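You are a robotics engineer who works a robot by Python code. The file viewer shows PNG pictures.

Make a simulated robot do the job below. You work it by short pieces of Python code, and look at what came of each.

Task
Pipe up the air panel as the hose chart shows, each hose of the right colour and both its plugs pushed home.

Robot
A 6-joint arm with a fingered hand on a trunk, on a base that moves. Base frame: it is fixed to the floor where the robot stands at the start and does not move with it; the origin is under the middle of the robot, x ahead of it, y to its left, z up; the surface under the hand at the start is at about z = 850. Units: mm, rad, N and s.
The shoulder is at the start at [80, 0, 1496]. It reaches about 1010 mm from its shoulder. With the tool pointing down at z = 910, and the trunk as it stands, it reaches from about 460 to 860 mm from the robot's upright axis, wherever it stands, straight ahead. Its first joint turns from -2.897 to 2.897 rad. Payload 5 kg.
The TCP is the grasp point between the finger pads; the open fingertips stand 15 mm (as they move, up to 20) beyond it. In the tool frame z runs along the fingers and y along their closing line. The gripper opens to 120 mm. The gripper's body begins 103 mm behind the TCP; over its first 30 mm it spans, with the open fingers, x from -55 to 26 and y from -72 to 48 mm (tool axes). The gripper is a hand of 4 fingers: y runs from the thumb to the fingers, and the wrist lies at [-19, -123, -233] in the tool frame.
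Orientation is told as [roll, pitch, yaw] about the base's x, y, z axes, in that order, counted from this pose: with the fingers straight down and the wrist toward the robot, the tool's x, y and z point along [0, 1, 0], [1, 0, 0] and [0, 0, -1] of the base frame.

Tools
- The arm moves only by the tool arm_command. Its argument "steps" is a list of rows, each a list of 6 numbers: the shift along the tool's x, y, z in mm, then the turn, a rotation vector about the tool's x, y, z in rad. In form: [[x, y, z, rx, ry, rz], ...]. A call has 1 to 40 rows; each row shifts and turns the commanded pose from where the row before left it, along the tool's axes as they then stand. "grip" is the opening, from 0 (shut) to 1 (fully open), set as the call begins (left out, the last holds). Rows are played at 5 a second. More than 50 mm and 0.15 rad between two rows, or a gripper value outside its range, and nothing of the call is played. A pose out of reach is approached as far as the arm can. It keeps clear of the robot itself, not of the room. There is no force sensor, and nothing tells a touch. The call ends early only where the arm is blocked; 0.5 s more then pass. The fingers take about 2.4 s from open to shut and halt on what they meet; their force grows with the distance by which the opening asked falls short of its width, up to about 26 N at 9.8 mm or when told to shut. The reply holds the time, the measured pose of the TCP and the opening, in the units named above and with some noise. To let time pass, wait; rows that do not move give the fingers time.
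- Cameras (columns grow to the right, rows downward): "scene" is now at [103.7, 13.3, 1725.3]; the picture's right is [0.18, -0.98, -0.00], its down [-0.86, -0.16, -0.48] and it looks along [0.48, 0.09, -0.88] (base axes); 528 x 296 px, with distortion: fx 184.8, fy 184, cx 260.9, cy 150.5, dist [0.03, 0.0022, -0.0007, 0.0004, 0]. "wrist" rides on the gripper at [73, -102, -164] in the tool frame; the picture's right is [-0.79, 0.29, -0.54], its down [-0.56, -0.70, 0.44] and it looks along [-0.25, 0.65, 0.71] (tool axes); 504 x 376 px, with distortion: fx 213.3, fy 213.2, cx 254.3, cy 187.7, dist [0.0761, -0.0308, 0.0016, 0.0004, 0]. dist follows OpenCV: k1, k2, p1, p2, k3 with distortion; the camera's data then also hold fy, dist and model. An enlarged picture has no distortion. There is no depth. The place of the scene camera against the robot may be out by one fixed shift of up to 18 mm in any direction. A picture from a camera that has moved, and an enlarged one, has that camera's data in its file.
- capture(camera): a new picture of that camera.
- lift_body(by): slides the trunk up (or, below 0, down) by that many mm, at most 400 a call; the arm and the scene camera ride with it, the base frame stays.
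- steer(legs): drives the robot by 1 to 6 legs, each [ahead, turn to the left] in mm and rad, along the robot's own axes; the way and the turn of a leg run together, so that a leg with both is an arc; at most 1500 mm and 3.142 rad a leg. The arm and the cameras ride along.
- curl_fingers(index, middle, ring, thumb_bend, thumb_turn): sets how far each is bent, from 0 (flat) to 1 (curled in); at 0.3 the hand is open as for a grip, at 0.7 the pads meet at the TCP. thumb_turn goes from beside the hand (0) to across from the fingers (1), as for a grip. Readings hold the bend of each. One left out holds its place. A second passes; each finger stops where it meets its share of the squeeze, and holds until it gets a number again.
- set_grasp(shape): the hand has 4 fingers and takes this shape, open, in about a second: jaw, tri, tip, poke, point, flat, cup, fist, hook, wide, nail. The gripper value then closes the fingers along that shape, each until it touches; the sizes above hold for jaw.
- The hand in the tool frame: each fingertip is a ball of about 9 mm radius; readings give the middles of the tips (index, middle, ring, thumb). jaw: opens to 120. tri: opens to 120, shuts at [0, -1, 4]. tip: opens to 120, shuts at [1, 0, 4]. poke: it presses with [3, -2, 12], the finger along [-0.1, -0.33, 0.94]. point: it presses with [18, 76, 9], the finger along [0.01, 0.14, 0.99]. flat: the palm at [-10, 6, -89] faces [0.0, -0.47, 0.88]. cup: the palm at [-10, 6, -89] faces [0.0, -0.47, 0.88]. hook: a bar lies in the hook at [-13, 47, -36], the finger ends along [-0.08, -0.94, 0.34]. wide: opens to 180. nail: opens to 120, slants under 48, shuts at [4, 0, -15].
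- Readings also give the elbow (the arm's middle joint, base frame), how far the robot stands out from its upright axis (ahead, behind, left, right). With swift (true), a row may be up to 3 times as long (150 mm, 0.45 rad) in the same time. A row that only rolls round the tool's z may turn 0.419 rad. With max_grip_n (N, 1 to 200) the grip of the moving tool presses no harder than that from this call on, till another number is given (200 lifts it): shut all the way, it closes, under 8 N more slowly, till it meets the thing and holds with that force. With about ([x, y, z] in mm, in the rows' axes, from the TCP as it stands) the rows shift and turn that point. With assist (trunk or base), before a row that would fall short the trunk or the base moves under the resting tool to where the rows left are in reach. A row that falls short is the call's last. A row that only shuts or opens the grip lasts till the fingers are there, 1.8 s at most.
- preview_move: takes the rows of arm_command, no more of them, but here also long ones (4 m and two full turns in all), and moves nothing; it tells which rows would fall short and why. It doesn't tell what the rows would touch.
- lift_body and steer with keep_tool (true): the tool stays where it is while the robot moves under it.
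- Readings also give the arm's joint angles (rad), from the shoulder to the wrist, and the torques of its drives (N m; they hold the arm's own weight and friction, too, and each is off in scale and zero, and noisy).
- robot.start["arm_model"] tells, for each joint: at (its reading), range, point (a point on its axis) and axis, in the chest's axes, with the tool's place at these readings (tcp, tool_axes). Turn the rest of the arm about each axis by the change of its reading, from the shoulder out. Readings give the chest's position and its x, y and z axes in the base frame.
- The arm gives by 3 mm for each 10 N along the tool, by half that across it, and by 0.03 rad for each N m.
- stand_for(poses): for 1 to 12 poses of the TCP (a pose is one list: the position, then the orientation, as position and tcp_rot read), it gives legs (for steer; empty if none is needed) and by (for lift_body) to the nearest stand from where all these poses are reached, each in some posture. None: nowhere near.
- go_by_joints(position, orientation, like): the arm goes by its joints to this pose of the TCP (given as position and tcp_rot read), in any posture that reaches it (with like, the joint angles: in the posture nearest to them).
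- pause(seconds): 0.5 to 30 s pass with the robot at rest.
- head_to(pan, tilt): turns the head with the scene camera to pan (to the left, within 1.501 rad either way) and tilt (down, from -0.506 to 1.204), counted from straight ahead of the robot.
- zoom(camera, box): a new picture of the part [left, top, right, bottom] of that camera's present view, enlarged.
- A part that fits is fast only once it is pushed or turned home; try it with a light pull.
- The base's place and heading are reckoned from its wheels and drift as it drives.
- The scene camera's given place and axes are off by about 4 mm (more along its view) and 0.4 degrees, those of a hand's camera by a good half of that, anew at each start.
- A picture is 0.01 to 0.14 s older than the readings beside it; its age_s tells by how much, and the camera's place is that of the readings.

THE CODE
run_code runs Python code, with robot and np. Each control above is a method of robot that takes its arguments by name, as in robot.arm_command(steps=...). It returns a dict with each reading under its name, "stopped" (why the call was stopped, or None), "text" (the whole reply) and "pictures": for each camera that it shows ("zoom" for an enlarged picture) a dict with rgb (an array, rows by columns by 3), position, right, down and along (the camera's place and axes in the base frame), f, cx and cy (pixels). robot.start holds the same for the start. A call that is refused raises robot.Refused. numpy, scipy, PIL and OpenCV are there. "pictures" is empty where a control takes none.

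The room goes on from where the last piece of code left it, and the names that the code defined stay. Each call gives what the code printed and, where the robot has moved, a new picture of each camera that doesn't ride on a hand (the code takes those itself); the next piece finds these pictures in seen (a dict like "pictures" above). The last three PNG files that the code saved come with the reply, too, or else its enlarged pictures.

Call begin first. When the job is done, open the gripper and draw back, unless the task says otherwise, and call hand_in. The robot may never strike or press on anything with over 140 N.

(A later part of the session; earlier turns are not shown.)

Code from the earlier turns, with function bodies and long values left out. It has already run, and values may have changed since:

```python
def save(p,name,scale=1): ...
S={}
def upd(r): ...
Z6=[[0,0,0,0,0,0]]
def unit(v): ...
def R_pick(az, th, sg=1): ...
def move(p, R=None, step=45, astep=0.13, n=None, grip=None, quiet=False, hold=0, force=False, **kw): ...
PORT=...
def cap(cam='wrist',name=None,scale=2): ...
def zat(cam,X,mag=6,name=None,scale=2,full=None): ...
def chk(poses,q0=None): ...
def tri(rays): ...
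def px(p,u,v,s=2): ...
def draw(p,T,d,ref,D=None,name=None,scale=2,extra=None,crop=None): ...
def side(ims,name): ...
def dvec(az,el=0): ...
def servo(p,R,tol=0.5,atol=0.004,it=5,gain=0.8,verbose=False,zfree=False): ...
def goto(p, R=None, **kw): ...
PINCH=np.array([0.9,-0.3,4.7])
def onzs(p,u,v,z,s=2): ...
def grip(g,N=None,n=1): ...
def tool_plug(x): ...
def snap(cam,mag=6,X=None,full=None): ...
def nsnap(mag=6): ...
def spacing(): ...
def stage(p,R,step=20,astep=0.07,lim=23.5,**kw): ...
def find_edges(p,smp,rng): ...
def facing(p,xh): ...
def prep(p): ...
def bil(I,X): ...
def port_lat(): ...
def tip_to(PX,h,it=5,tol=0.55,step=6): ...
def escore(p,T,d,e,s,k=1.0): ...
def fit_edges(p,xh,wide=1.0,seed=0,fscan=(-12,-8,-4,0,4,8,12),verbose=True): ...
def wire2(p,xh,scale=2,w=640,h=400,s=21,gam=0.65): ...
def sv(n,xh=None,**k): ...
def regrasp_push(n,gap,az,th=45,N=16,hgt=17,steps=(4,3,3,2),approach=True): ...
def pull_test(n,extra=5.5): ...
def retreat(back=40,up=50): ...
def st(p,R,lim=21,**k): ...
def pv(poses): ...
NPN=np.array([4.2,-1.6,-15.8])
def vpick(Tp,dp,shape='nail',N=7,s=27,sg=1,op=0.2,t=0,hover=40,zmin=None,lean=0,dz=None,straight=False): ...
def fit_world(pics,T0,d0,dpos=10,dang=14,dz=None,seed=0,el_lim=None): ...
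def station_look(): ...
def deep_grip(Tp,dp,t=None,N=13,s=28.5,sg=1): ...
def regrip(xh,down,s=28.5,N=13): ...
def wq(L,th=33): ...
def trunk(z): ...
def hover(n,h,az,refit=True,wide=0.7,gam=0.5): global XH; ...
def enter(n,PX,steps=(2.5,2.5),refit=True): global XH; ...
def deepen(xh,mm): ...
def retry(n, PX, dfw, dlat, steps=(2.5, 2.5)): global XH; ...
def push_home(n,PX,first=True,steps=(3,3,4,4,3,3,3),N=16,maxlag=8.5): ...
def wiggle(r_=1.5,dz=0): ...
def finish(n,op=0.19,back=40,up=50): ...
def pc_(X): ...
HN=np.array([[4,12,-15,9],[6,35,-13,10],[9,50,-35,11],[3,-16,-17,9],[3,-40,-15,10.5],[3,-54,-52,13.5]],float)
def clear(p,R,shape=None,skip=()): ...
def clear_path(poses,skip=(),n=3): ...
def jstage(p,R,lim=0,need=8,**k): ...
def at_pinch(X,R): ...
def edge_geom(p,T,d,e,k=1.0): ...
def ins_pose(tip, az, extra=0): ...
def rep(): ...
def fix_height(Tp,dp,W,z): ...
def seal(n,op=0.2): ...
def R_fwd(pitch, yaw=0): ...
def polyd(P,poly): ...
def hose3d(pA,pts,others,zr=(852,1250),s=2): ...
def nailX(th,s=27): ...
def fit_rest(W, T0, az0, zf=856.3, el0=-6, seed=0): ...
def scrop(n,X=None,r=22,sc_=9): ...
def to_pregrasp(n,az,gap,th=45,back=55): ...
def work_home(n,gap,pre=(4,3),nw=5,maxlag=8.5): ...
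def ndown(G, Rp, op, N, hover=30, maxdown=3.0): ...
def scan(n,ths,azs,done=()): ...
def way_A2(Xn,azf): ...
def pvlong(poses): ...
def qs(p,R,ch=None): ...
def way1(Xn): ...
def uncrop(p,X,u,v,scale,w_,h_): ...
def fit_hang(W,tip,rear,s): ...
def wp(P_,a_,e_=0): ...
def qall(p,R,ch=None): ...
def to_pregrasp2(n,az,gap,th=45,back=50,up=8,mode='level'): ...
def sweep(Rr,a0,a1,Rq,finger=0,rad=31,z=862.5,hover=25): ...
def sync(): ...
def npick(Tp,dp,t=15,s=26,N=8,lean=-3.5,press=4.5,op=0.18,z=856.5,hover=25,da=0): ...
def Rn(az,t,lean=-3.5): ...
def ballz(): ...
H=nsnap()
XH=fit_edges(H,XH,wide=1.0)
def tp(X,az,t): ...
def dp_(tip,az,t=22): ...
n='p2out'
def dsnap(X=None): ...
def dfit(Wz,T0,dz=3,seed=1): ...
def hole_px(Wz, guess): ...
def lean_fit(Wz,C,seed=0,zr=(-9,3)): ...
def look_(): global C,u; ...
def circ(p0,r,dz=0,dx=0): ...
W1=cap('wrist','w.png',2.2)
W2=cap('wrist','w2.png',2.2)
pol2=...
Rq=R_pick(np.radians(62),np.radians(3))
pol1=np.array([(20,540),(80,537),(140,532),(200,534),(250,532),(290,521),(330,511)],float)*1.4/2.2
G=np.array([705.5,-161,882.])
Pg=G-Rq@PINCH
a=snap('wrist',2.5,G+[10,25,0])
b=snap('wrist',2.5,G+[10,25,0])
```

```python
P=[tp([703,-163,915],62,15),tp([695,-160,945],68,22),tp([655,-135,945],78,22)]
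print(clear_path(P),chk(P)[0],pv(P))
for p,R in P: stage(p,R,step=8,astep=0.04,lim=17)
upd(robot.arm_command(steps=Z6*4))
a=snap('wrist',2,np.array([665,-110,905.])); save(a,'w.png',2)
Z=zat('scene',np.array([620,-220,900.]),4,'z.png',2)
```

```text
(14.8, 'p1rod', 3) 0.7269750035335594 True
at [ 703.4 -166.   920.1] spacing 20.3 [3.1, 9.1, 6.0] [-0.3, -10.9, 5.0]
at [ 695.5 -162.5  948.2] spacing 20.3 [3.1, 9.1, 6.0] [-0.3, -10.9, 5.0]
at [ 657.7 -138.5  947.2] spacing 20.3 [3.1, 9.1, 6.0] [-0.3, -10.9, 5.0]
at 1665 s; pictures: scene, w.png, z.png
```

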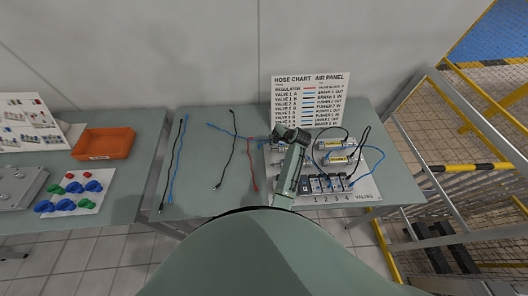

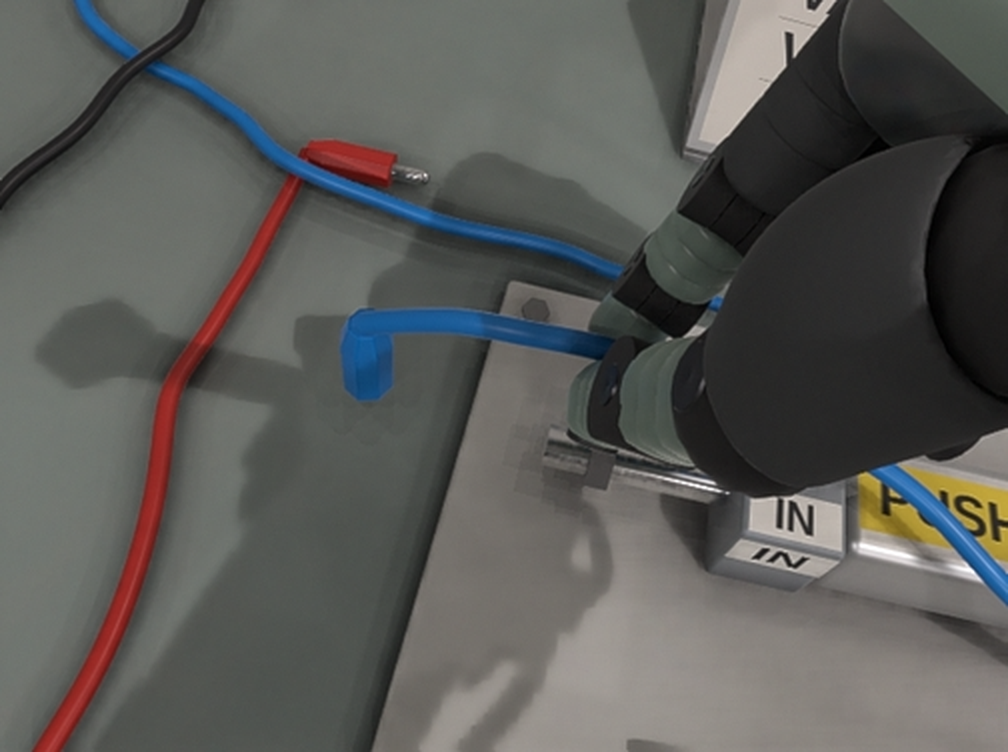

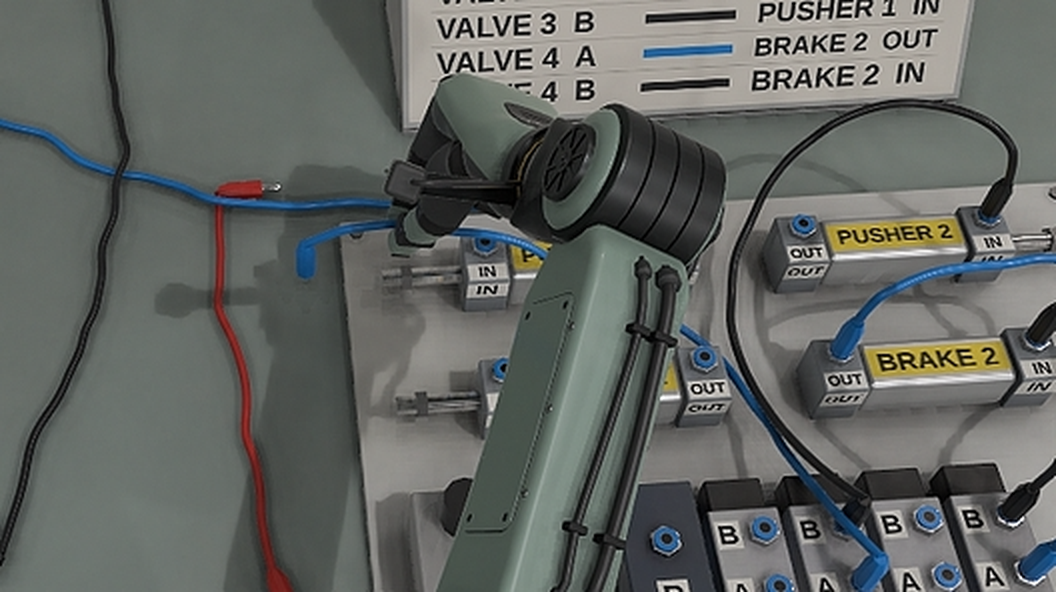

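```python
Xh,e=tri([px(a,360,320,2),px(Z,305,243,2)]); print(Xh,e)
dz=Xh[2]-896
P=[tp([646,-133,945-dz*0.6],78,22),tp([645,-133,945-dz-1],78,22),tp([644,-148,912],78,18),tp([645,-156,906],78,14)]
print(clear_path(P),chk(P)[0],pv(P)); ims=[]
for i,(p,R) in enumerate(P):
    stage(p,R,step=5,astep=0.04,lim=17,hold=1)
    if i: ims.append(draw(snap('wrist',1.8,np.array([660,-140,895.])),None,None,None,scale=1.1))
side(ims,'a.png'); Z=zat('scene',np.array([620,-200,900.]),5,'z.png',2)
```

```text
[665.022 -73.903 927.142] [0.11, 0.11]
(6.9, 'p1rod', 0) 0.7633000069881495 True
at [ 647.3 -137.3  929.6] spacing 20.3 [3.1, 9.1, 6.0] [-0.3, -10.9, 5.0]
at [ 646.8 -135.9  916.2] spacing 20.3 [3.1, 9.1, 6.0] [-0.3, -10.9, 5.0]
at [ 644.8 -150.2  914.8] spacing 20.3 [3.1, 9.1, 6.0] [-0.3, -10.9, 5.0]
at [ 645.9 -159.1  909.8] spacing 20.3 [3.1, 9.1, 6.0] [-0.3, -10.9, 5.0]
at 1669 s; pictures: scene, a.png, z.png
```

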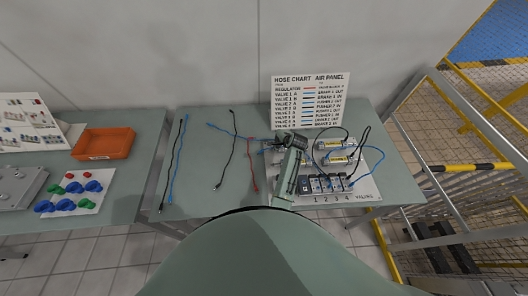

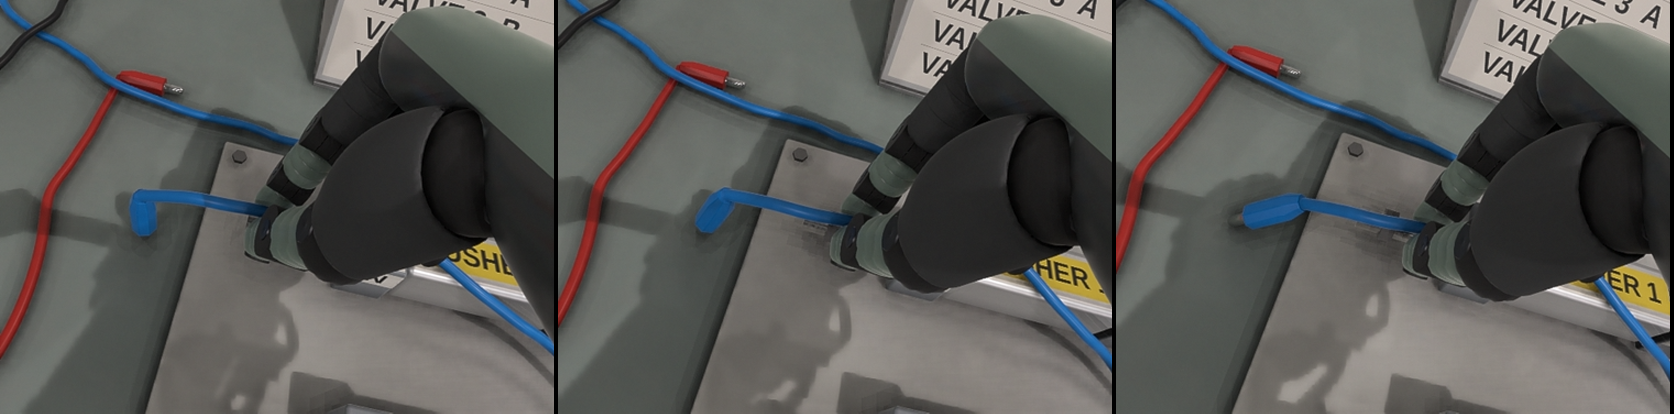

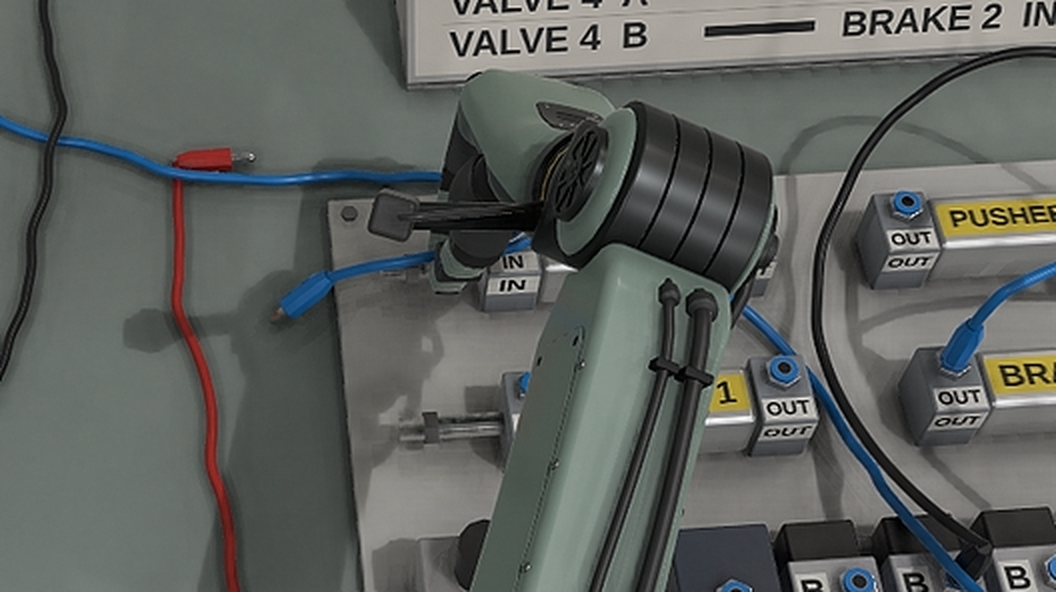

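```python
Z0=zat('scene',PORT['p1in'],6)
stage(*tp([641,-158,907],70,12),step=4,astep=0.04,lim=17,hold=1); stage(*tp([641,-158,903],70,10),step=4,astep=0.04,lim=17,hold=2); print(clear(S['p'],S['R']))
Z=zat('scene',PORT['p1in'],6)
side([draw(x,None,None,None,scale=5,extra=[PORT['p1in']],crop=(PORT['p1in'],700,500)) for x in (Z0,Z)],'a.png'); save(snap('wrist',1.8,np.array([660,-150,895.])),'w.png',2)
```

```text
at [ 642.  -160.9  911.2] spacing 20.3 [3.1, 9.1, 6.0] [-0.3, -10.9, 5.0]
at [ 641.4 -161.   908.9] spacing 20.3 [3.1, 9.1, 6.0] [-0.3, -10.9, 5.0]
[(5.3, 'p1rod', 0), (9.3, 'p1', 0), (14.4, 'port p1in', 1)]
at 1671 s; pictures: scene, a.png, w.png
```

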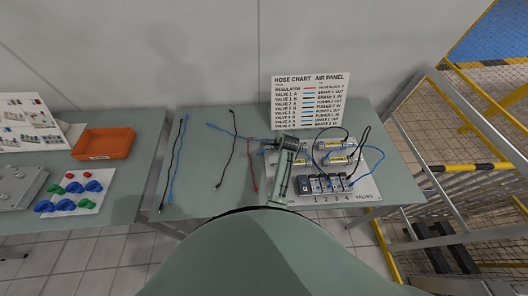

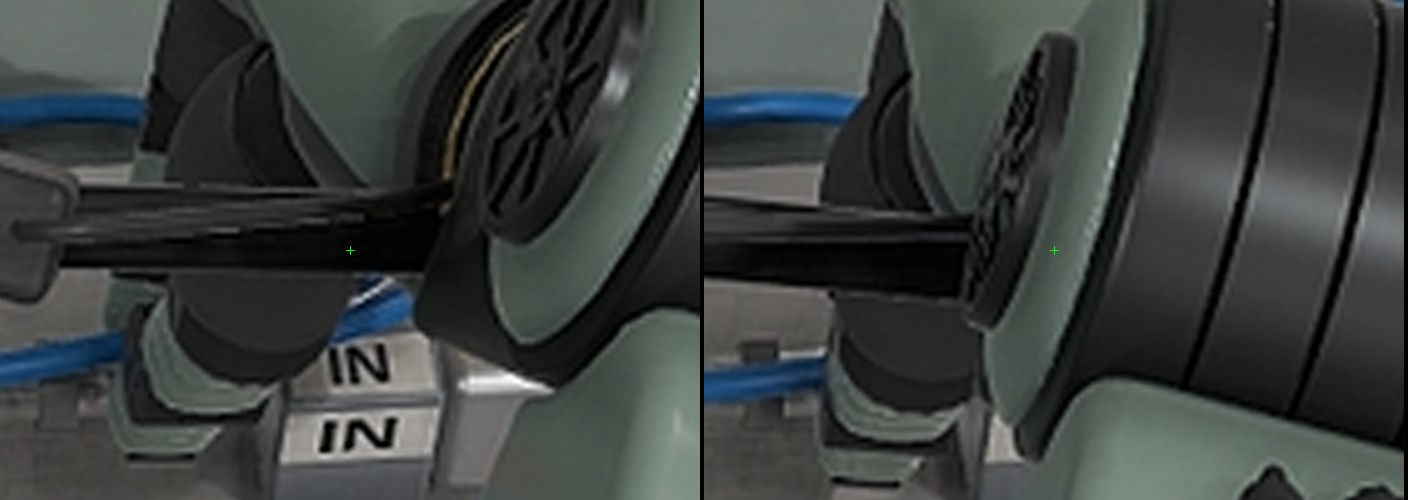

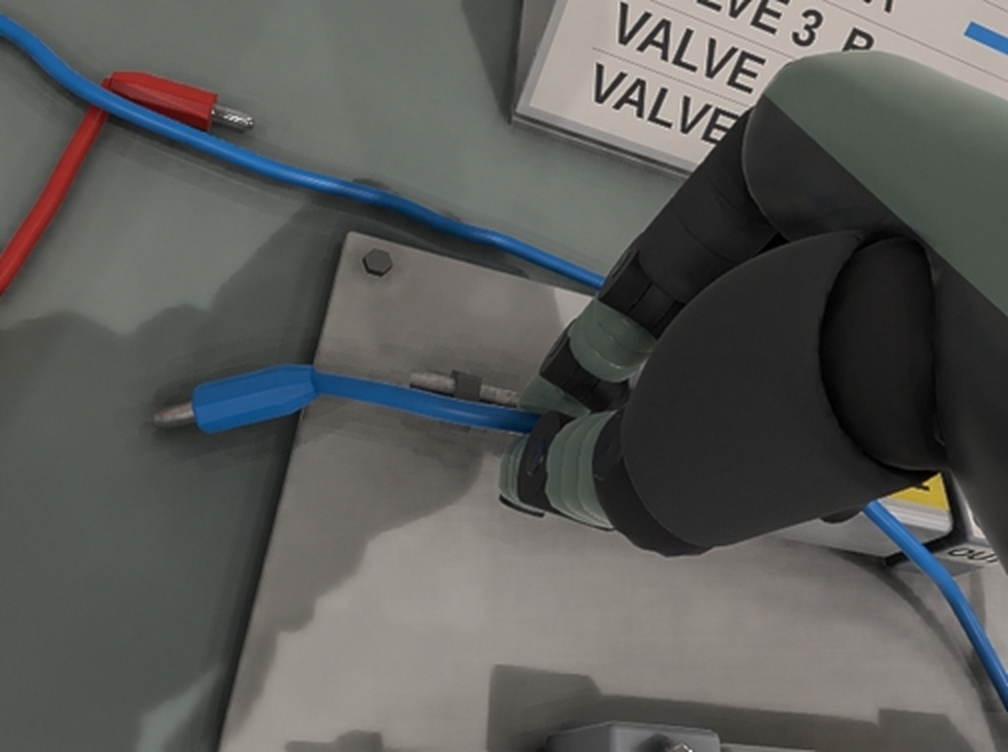

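```python
stage(*tp([643,-158,903],75,10),step=4,astep=0.04,lim=17,hold=2)
grip(0.13,8,1); a=snap('wrist',1.8,np.array([660,-140,895.]))
move(S['pc']+[0,0,35],step=8,hold=2,quiet=True); b=snap('wrist',1.8,np.array([660,-140,895.]))
side([draw(x,None,None,None,scale=1.4) for x in (a,b)],'a.png'); Z=zat('scene',np.array([620,-200,900.]),5,'z.png',2)
```

```text
at [ 643.8 -161.4  908.1] spacing 20.3 [3.1, 9.1, 6.0] [-0.3, -10.9, 5.0]
grip 0.13 w 13.8 [1.3, 16.6, 5.4] [-0.5, -17.4, 3.7]
at 1676 s; pictures: scene, a.png, z.png
```

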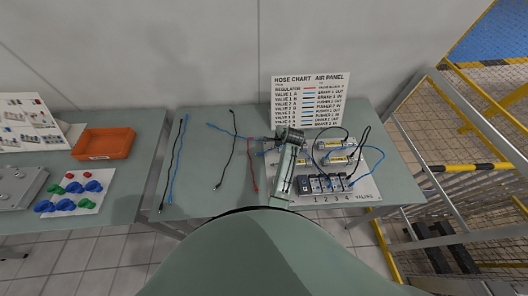

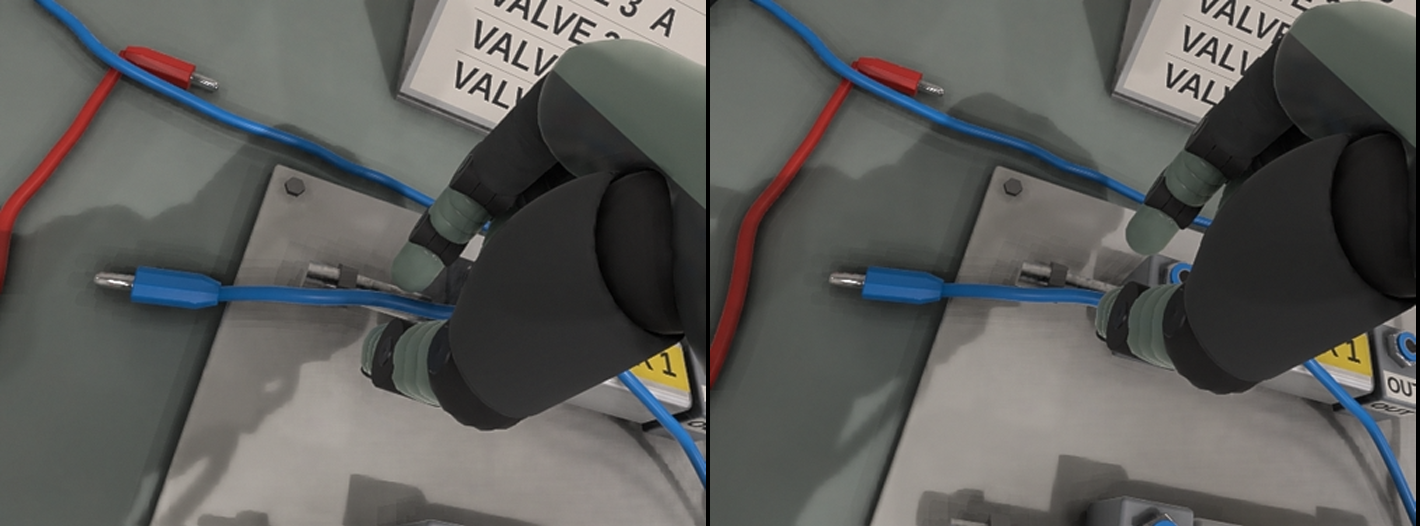

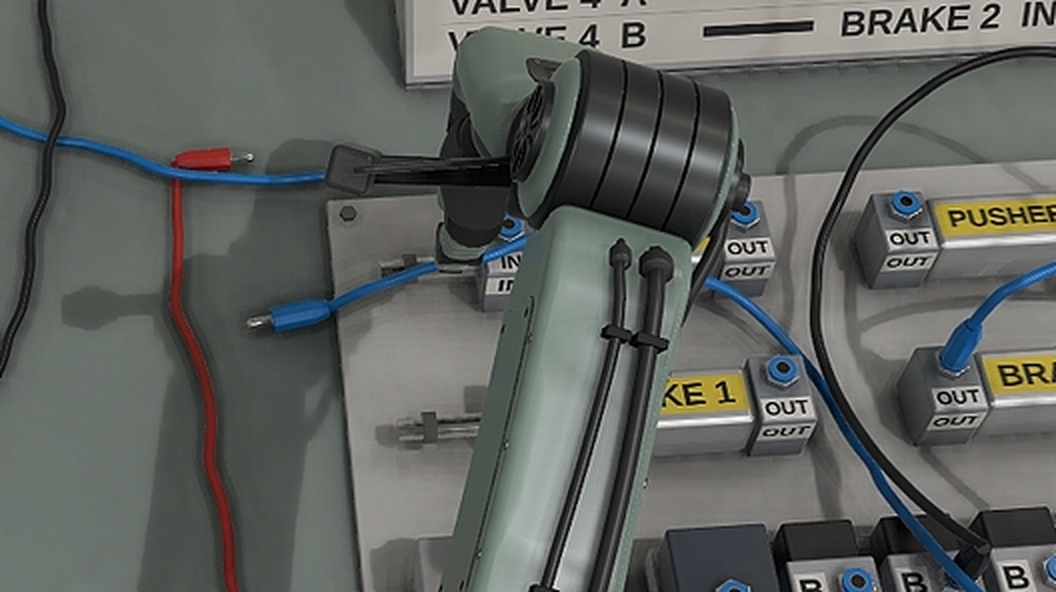

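```python
T0=onzs(b,830-710,279,856,1.4); Q0=onzs(b,943-710,289,857,1.4); print(T0,Q0); d0=unit(T0-Q0)
Wz=snap('wrist',4,(T0+Q0)/2); Tp,dp,im=fit_rest(Wz,T0,np.arctan2(d0[1],d0[0])); side([im],'a.png')
azp=np.degrees(np.arctan2(dp[1],dp[0]))
for t_ in (5,10,15,20,25):
    print(t_,[ (da,clear(*( (lambda R:(Tp-dp*27+[0,0,4.5]-R@NPN,R))(Rn(azp+da,t_)) ),shape='nail',skip=('table',))[0]) for da in (-15,0,12)])
print(HN); print([onzs(b,u-710,v,853,1.4).round() for u,v in [(993,167),(960,250),(930,340),(890,470)]])
```

```text
[650.336 -50.478 856.   ] [655.237 -96.657 857.   ]
T [650.75  -50.508 855.575] az 94.3 el -3.0 score 121.9
5 [(-15, (-5.9, 'p1rod', 9)), (0, (-3.2, 'p1rod', 9)), (12, (2.4, 'panel', 4))]
10 [(-15, (-7.8, 'p1rod', 9)), (0, (-5.0, 'p1rod', 9)), (12, (1.5, 'p1rod', 9))]
15 [(-15, (-9.0, 'p1rod', 9)), (0, (-6.5, 'p1rod', 9)), (12, (0.8, 'p1rod', 9))]
20 [(-15, (-9.0, 'p1rod', 9)), (0, (-7.6, 'p1rod', 9)), (12, (0.4, 'p1rod', 9))]
25 [(-15, (-5.0, 'p1rod', 9)), (0, (-4.9, 'p1rod', 9)), (12, (1.0, 'p1rod', 9))]
[[  4.   12.  -15.    9. ]
 [  6.   35.  -13.   10. ]
 [  9.   50.  -35.   11. ]
 [  3.  -16.  -17.    9. ]
 [  3.  -40.  -15.   10.5]
 [  3.  -54.  -52.   13.5]]
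[array([ 729., -105.,  853.]), array([677., -99., 853.]), array([633., -97., 853.]), array([583., -96., 853.])]
at 1676 s; pictures: a.png
```

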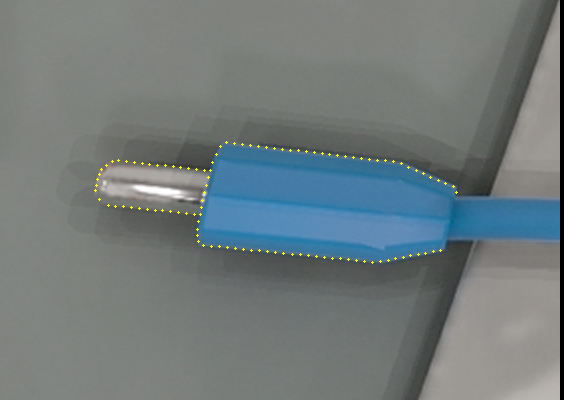

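```python
move(S['pc']+[0,30,20],step=15,quiet=True); upd(robot.set_grasp(shape='nail')); grip(0.18,9,0)
print(clear(*((lambda R:(Tp-dp*28+[0,0,3.5]-R@NPN,R))(Rn(azp+17,20,-2.5))),shape='nail',skip=('table',)))
move(*at_pinch([650,-72,925],Rn(azp+17,20,-2.5)),step=20,astep=0.08,quiet=True)
XH,H=npick(Tp,dp,t=20,s=28,N=9,da=17,lean=-2.5,z=857)
side([wire2(H,XH,2,700,480,gam=0.6)],'a.png')
```

```text
grip 0.18 w 22.1 [4.6, 18.7, -14.7] [3.6, -21.7, -16.4]
[(-0.9, 'panel', 4), (4.7, 'p1rod', 9), (26.2, 'b1rod', 5)]
grip 0.18 w 21.6 [4.1, 19.3, -15.1] [3.7, -20.9, -17.0]
[(-1.6, 'panel', 4), (4.9, 'p1rod', 9), (26.1, 'port p1in', 13)]
Traceback (most recent call last):
  File "code360", line 4, in <module>
    XH,H=npick(Tp,dp,t=20,s=28,N=9,da=17,lean=-2.5,z=857)
         ~~~~~^^^^^^^^^^^^^^^^^^^^^^^^^^^^^^^^^^^^^^^^^^^
  File "code295", line 5, in npick
    if c[0][0]<1 or not pv([(Pg+[0,0,hover],Rp),(Pg,Rp)]): print(c); raise RuntimeError('room')
                                                                     ^^^^^^^^^^^^^^^^^^^^^^^^^^
RuntimeError: room
at 1682 s; pictures: scene
```

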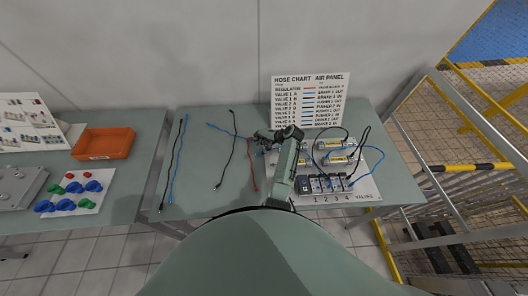

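```python
print(clear(*((lambda R:(np.r_[(Tp-dp*27)[:2],860.6]-R@NPN,R))(Rn(azp+14,20,-3.5))),shape='nail'))
XH,H=npick(Tp,dp,t=20,s=27,N=9,da=14,lean=-3.5,z=858)
side([wire2(H,XH,2,700,480,gam=0.6)],'a.png')
```

```text
[(-3.3, 'table', 4), (1.6, 'panel', 4), (2.1, 'p1rod', 9)]
grip 0.18 w 21.6 [4.1, 19.3, -15.1] [3.7, -20.9, -17.0]
servo left [-2.042 -1.55  -1.864] [ 0.009 -0.001  0.007] its 2
!! time: 1688.0
position: [655.4, -75.2, 856.9]
tcp_rot: [0.322, -0.063, 0.309]
gripper_width: 22.1
shape: nail
bend: [0.72, 0.93, 0.96, 0.48, 1.0]
fingertips: [[4.1, 19.3, -15.1], [-11.7, -4.8, -56.1], [-33.6, -8.0, -66.8], [3.7, -20.9, -17.0]]
joint angles: [0.41, 0.365, 0.0, 1.155, 0.723, -1.21, -0.773]
joint torques: [12.58, 7.17, -0.25, -0.26, -5.56, 1.72, -0.23]
elbow: [248.7, -73.2, 1117.3]
joints allow a turn about the tool's z of: [2.443, -0.524]
trunk travel left (down, up): [-765.0, 75.0]
robot x, y, heading: [-1.2, -3.4, 0.0]
stands out: [726.0, 296.0, 338.0, 338.0]
chest position: [-4.6, 4.2, 1483.1]
chest axes: [[1.0, 0.0008, 0.0026], [-0.0007, 1.0, -0.0031], [-0.0026, 0.0031, 1.0]]
head pan, tilt: [-0.148, 1.0]
down [ 2.842  2.05  12.364] lag 5.3 tips z [873.072 872.107]
grip 0 w 7.3 [5.1, 10.4, -16.1] [3.4, -16.5, -15.8]
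spacing 27.0
!! time: 1696.0
position: [651.7, -82.4, 862.5]
tcp_rot: [0.385, -0.06, 0.296]
gripper_width: 0.0
shape: nail
bend: [0.76, 1.0, 1.0, 0.52, 1.0]
fingertips: [[5.7, 4.9, -15.1], [-10.9, -2.9, -68.5], [-33.3, -4.2, -76.7], [2.6, -9.0, -17.5]]
joint angles: [0.438, 0.374, 0.0, 1.152, 0.759, -1.255, -0.759]
joint torques: [0.24, 19.9, -0.38, 9.61, 1.37, 0.41, -0.02]
elbow: [245.4, -77.4, 1119.6]
joints allow a turn about the tool's z of: [2.443, -0.698]
trunk travel left (down, up): [-765.0, 75.0]
robot x, y, heading: [-1.2, -3.4, 0.0]
stands out: [715.0, 296.0, 338.0, 338.0]
chest position: [-0.5, 0.3, 1482.8]
chest axes: [[1.0, 0.0001, -0.0001], [-0.0001, 1.0, 0.0001], [0.0001, -0.0001, 1.0]]
head pan, tilt: [-0.148, 1.0]
lifted, spacing 14.4
tip [32.9  4.2 -7.8] th,yaw,roll [25.5 11.4 21.9] facing -11.1 s 30.3 off [ 2.   0.3 -4.3] k 1.0 | alt 10.3@-11.1 9.8@-13.4 9.6@-11.7 9.6@-14.6 9.2@-6.0 8.6@-12.5
at 1696 s; pictures: scene, a.png
```

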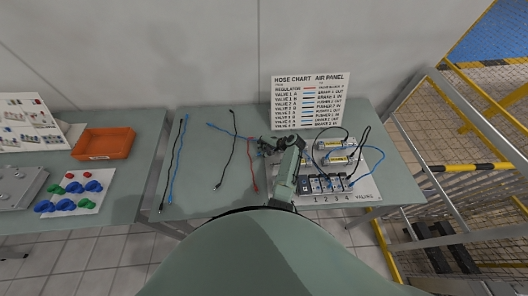

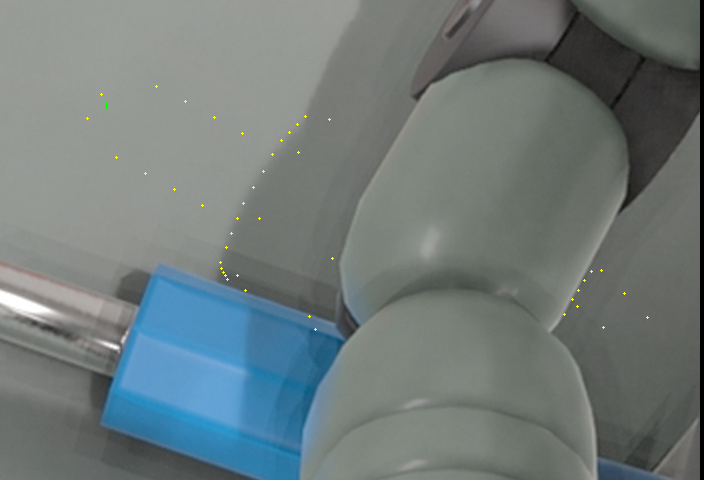

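```python
move(S['pc']+[0,15,60],step=15,quiet=True); upd(robot.set_grasp(shape='tip')); grip(0.15,10,0)
X0=np.array([652,-118,866.])
move(*tp([655,-165,935],95,10),step=20,astep=0.08,hold=2,quiet=True); W1=snap('wrist',2.5,X0)
move(*tp([680,-150,935],60,5),step=20,astep=0.08,hold=2,quiet=True); W2=snap('wrist',2.5,X0)
print(W1['position'],W2['position']); side([draw(x,None,None,None,scale=1.4,extra=[X0]) for x in (W1,W2)],'a.png')
```

```text
grip 0.15 w 18.8 [2.5, 11.3, 3.5] [-0.2, -15.6, 2.4]
[ 552.107 -129.267 1116.646] [ 622.143  -47.168 1111.351]
at 1705 s; pictures: scene, a.png
```

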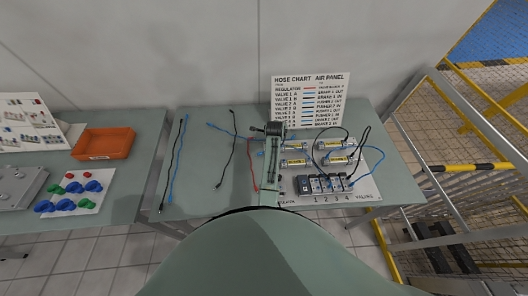

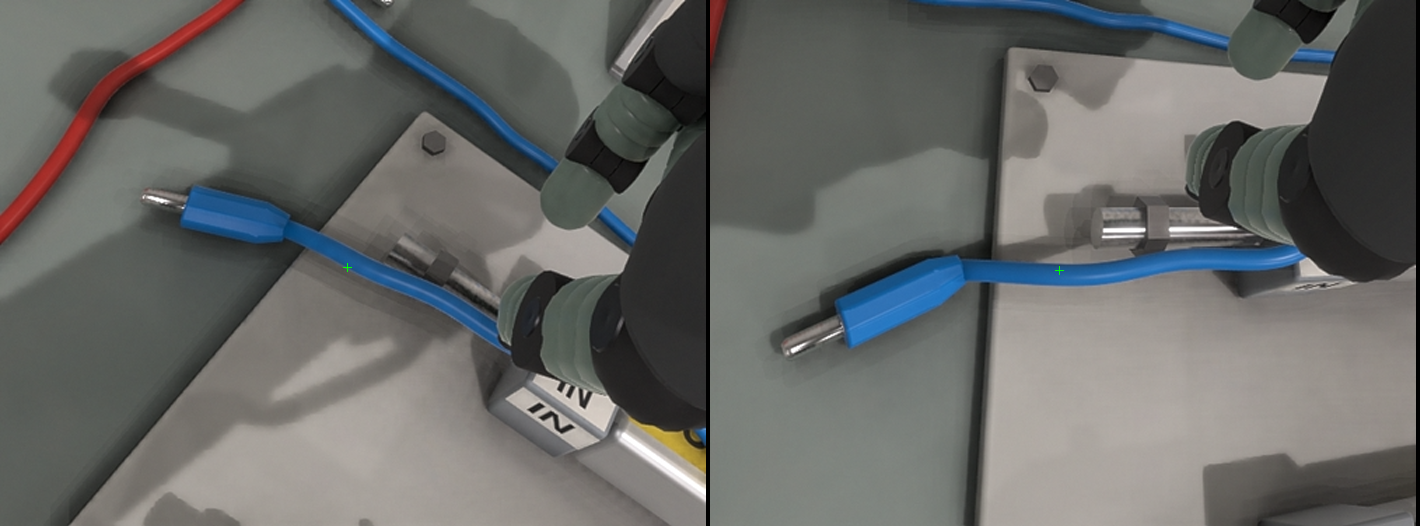

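```python
Xh,e=tri([px(W1,288,228,1.4),px(W2,962-710,269,1.4)]); Xt,e2=tri([px(W1,143,196,1.4),px(W2,784-710,350,1.4)]); print(Xh,e,Xt,e2,np.linalg.norm(Xh-Xt))
Xr,e3=tri([px(W1,396,248,1.4),px(W2,1098-710,228,1.4)]); print('rod tip',Xr,e3, 'screw',tri([px(W1,433,141,1.4),px(W2,1043-710,77,1.4)]))
pol2=np.array([(962,269),(1020,273),(1080,275),(1130,267),(1180,261),(1240,261),(1295,255)],float)-[710,0]
B3d=hose3d(W1,[(305,234),(320,241),(335,249),(350,258),(380,275),(420,290),(460,312)],[(W2,pol2)],s=1.4,zr=(845,950))
```

```text
[657.221 -92.945 854.559] [0.58, 0.58] [642.056 -49.063 853.417] [0.33, 0.33] 46.44291467493198
rod tip [ 661.77  -128.06   875.682] [0.49, 0.49] screw (array([ 715.659, -117.723,  858.402]), [0.3, 0.3])
(305, 234) [ 653. -101.  870.] res 0.0
(320, 241) [ 651. -107.  876.] res 0.0
(335, 249) [ 649. -112.  880.] res 0.0
(350, 258) [ 648. -118.  884.] res 0.1
(380, 275) [ 648. -129.  884.] res 0.0
(420, 290) [ 648. -141.  891.] res 0.0
(460, 312) [ 646. -155.  896.] res 0.1
at 1705 s; pictures: none, as the robot has not moved
```

```python
hose3d(W1,[(289,228)],[(W2,np.vstack([[240,268],pol2]))],s=1.4,zr=(835,950))
Rq=R_pick(np.radians(103),np.radians(6)); G=np.array([652.5,-110,871.]); Pg=G-Rq@PINCH
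print(clear(Pg,Rq,shape='tip'),qall(Pg,Rq)); grip(0.15,10,0)
move(Pg+[0,0,60],Rq,step=22,astep=0.08,quiet=True); goto(Pg+[0,0,24],Rq,step=12,hold=1,quiet=True); servo(Pg+[0,0,24],Rq,tol=1.0,atol=.02,it=2)
a=snap('wrist',4,G+[0,15,0])
for h in (12,6,0): goto(Pg+[0,0,h],Rq,step=6,hold=1,quiet=True); rep()
b=snap('wrist',4,G+[0,15,0])
side([draw(x,None,None,None,scale=1.4,extra=[G]) for x in (a,b)],'a.png')
```

```text
(289, 228) [655. -94. 861.] res 0.0
[(7.9, 'p1rod', 8), (9.8, 'panel', 0), (12.8, 'table', 0)] [array([ 0.37,  0.3 ,  0.  ,  1.39,  0.45, -1.21, -0.62])]
grip 0.15 w 16.9 [2.3, 18.9, 4.7] [-0.4, -19.5, 3.4]
servo left [ 0.604 -1.483 -0.42 ] [0.002 0.    0.001] its 1
[ 652.9 -112.   887. ] lag [ 0.241  2.003 -1.189] [2.3, 18.9, 4.7] [-0.4, -19.5, 3.4] 18.63 10.1
[ 653.1 -111.5  881.1] lag [ 0.237  1.787 -1.669] [2.3, 18.9, 4.7] [-0.4, -19.5, 3.4] 17.99 10.11
[ 652.7 -111.2  875.2] lag [-0.168  1.87  -2.049] [2.3, 18.9, 4.7] [-0.4, -19.5, 3.4] 19.25 9.85
at 1712 s; pictures: scene, a.png
```

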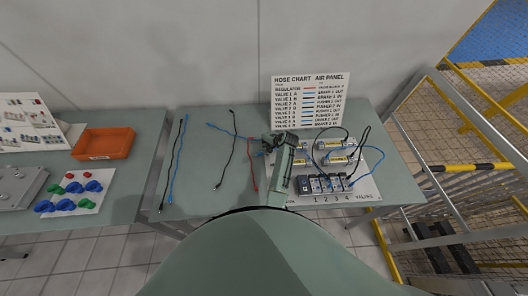

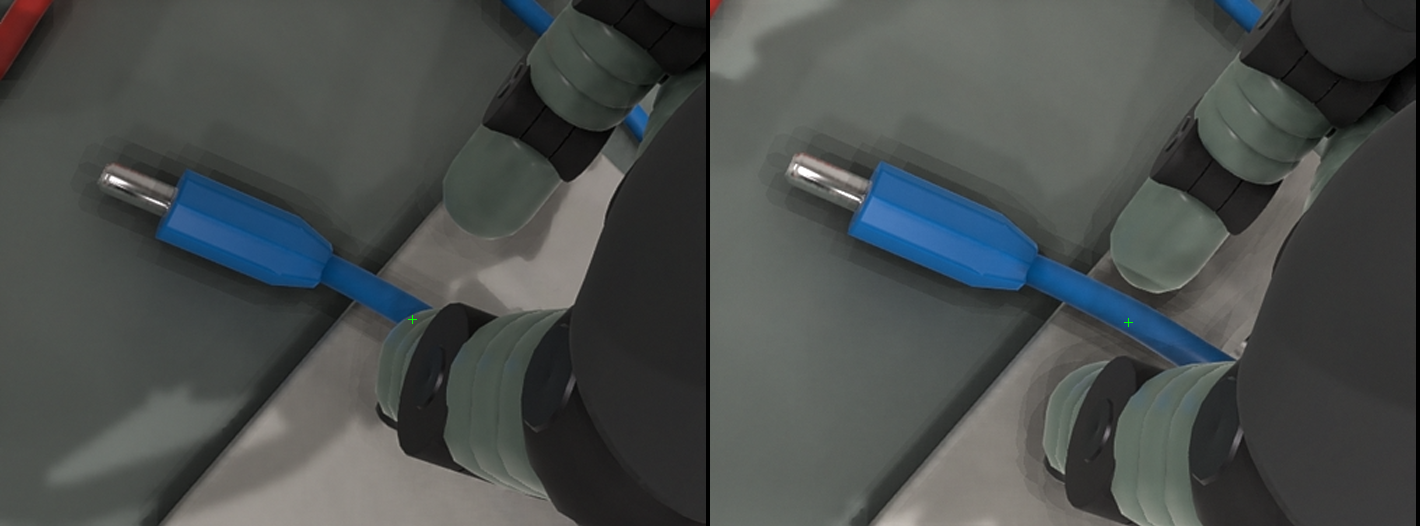

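```python
grip(0,12,2); print('spacing %.1f'%spacing()); a=nsnap(4); b=a
if spacing()>17:
    stage(*tp([652,-110,900],103,6),step=8,lim=0); stage(*tp([652,-110,935],100,0),step=8,astep=0.05,lim=0,hold=3); b=snap('wrist',4,np.array([650,-92,905.]))
side([draw(x,None,None,None,scale=1.4) for x in (a,b)],'a.png'); Z=zat('scene',np.array([650,-110,900.]),6,'z.png',2)
```

```text
grip 0 w 0.0 [2.9, 5.7, 5.5] [0.1, -11.9, 3.9]
spacing 17.9
at [ 652.8 -112.1  904.5] spacing 17.9 [2.9, 5.7, 5.5] [0.1, -11.9, 3.9]
at [ 651.8 -110.3  941.5] spacing 15.9 [2.9, 5.7, 5.5] [0.6, -10.0, 4.2]
at 1718 s; pictures: scene, a.png, z.png
```

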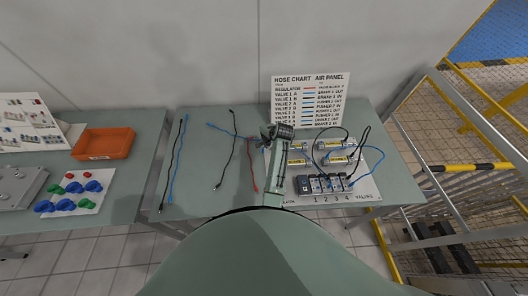

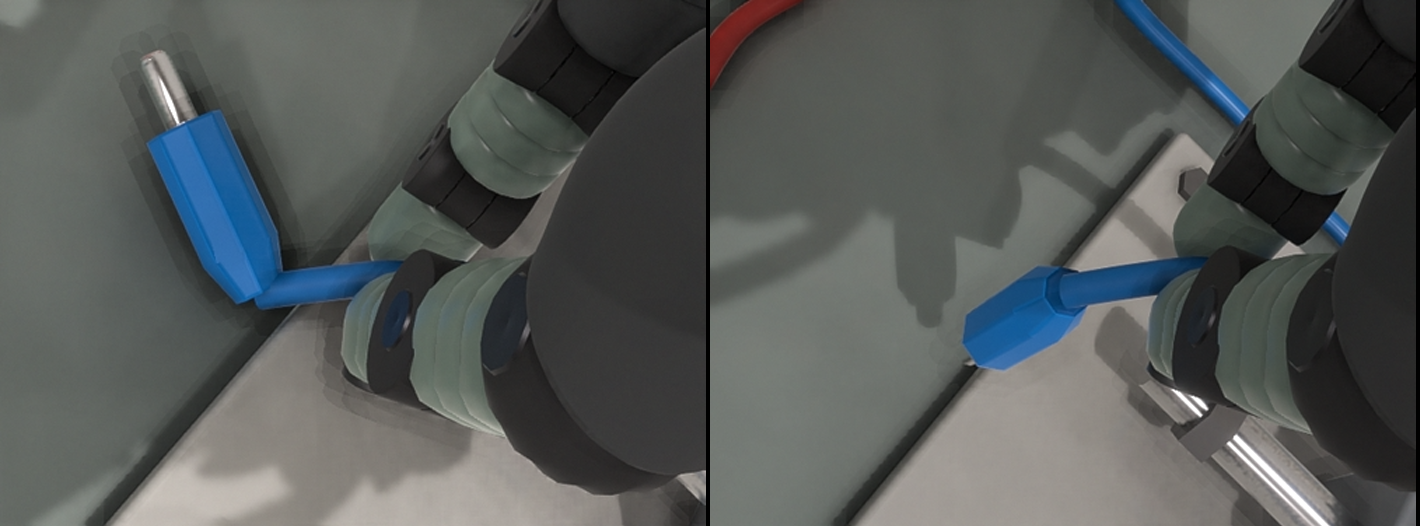

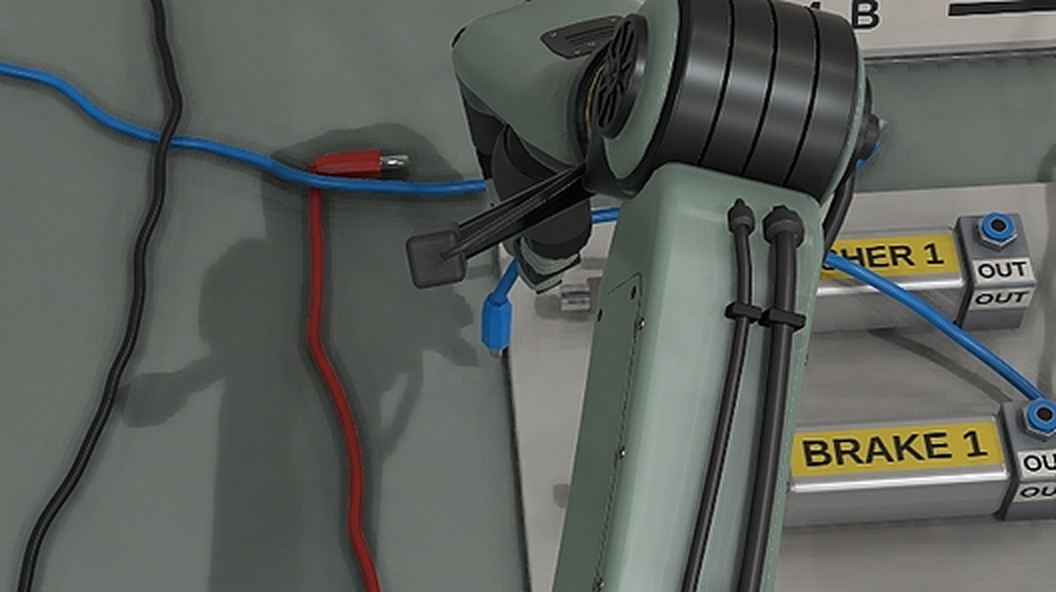

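```python
Xh,e=tri([px(b,1062-710,288,1.4),px(Z,500,297,2)]); print(Xh,e)
T,d,ims=fit_world([b],Xh+[0,0,-46],dvec(0,np.radians(-89.0)),dpos=8,dang=179,el_lim=6,seed=1)
TD=S['R'].T@(T-S['p']); HD=S['R'].T@(T-d*46-S['p']); print('hinge in tool',HD,'rel pinch',HD-PINCH)
P=[tp([660,-125,1000],85,0),tp([670,-130,1080],55,0),tp([655,-280,1110],25,0),tp([635,-410,1080],-5,0)]
print(clear_path(P),chk(P)[0],pv(P))
for p,R in P[:2]: stage(p,R,step=12,astep=0.05,lim=14)
Z=zat('scene',np.array([560,-280,940.]),3.2,'z.png',2); side(ims+[draw(nsnap(3),None,None,None,scale=1.2)],'a.png')
```

```text
[649.06  -95.888 902.321] [1.01, 1.01]
T [644.023 -94.025 864.818] az 80.9 el -89.5 score 92.8 shift []
hinge in tool [17.042 -4.845 30.681] rel pinch [16.142 -4.545 25.981]
(51.1, 'p1rod', 0) 0.24572141221812904 True
at [ 659.5 -124.8 1007.3] spacing 15.9 [2.9, 5.7, 5.5] [0.6, -10.0, 4.2]
at [ 672.1 -128.2 1085.3] spacing 15.9 [2.9, 5.7, 5.5] [0.6, -10.0, 4.2]
at 1723 s; pictures: scene, z.png, a.png
```

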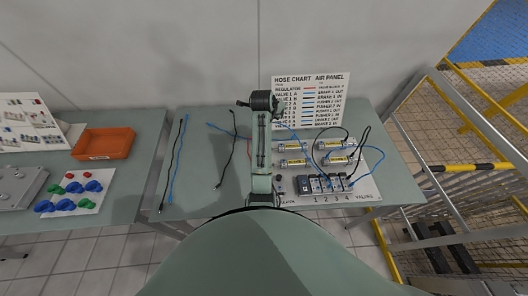

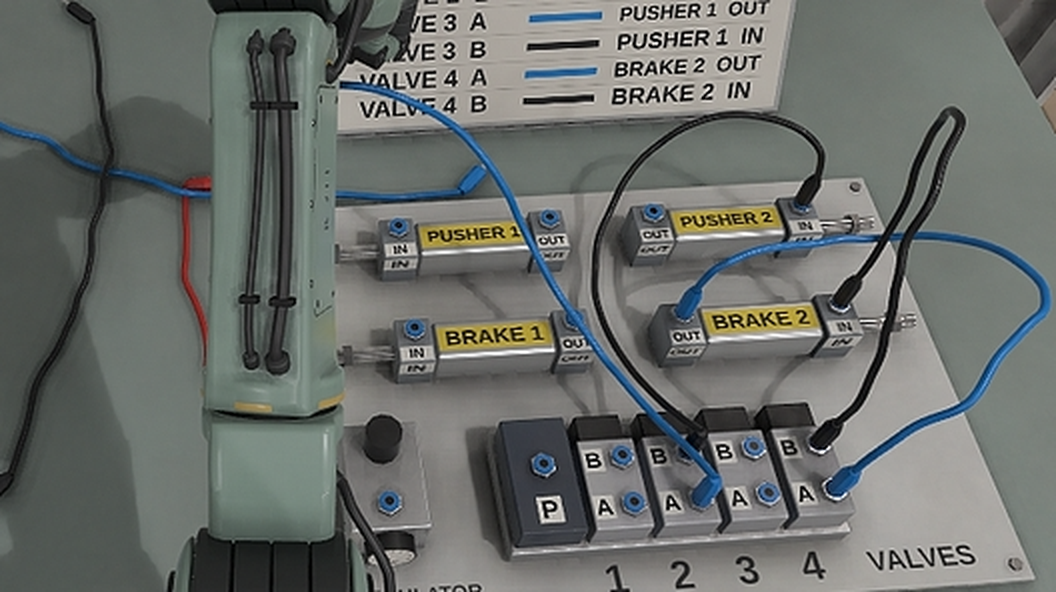

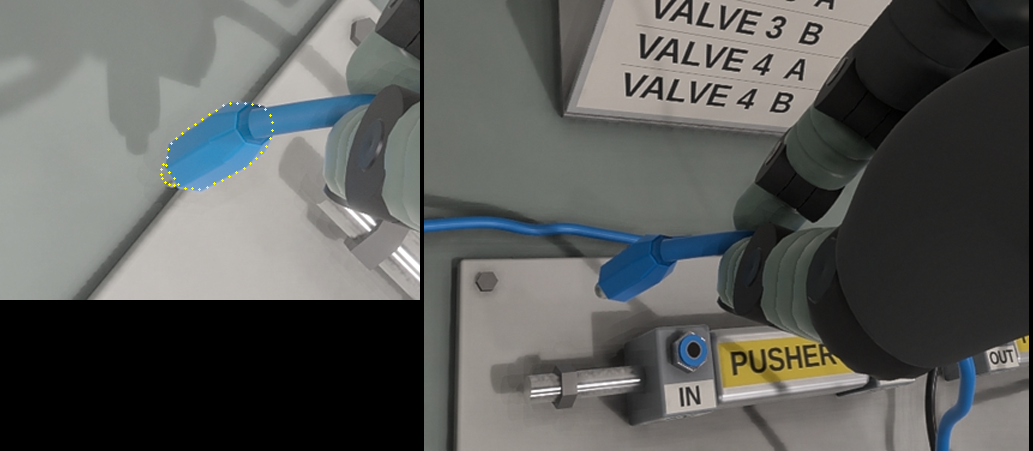

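```python
def hp(hinge,az,t): R=R_pick(np.radians(az),np.radians(t)); return np.array(hinge,float)-R@HD,R
P=[hp([670,-270,1070],35,-4),hp([655,-390,1050],22,-12),hp(PORT[n]+[0,0,46+45],18,-20)]
print(clear_path(P),chk(P)[0],pv(P),qall(*P[-1]))
for p,R in P: stage(p,R,step=12,astep=0.05,lim=14)
upd(robot.arm_command(steps=Z6*4))
Z=zat('scene',np.array([560,-380,940.]),3.2,'z.png',2); W=cap('wrist','w.png',2); save(snap('wrist',4,PORT[n]+[0,0,45]),'a.png',1.6)
```

```text
(102.8, 'chart', 16) 0.30845998011067555 True [array([ 0.46,  0.77,  0.  ,  1.02, -0.67, -1.52,  0.62])]
at [ 660.4 -281.9 1101.5] spacing 15.9 [2.9, 5.7, 5.5] [0.6, -10.0, 4.2]
at [ 648.2 -397.4 1084.3] spacing 15.9 [2.9, 5.7, 5.5] [0.6, -10.0, 4.2]
at [ 646.8 -422.1 1033. ] spacing 15.9 [2.9, 5.7, 5.5] [0.6, -10.0, 4.2]
at 1731 s; pictures: scene, z.png, w.png, a.png
```

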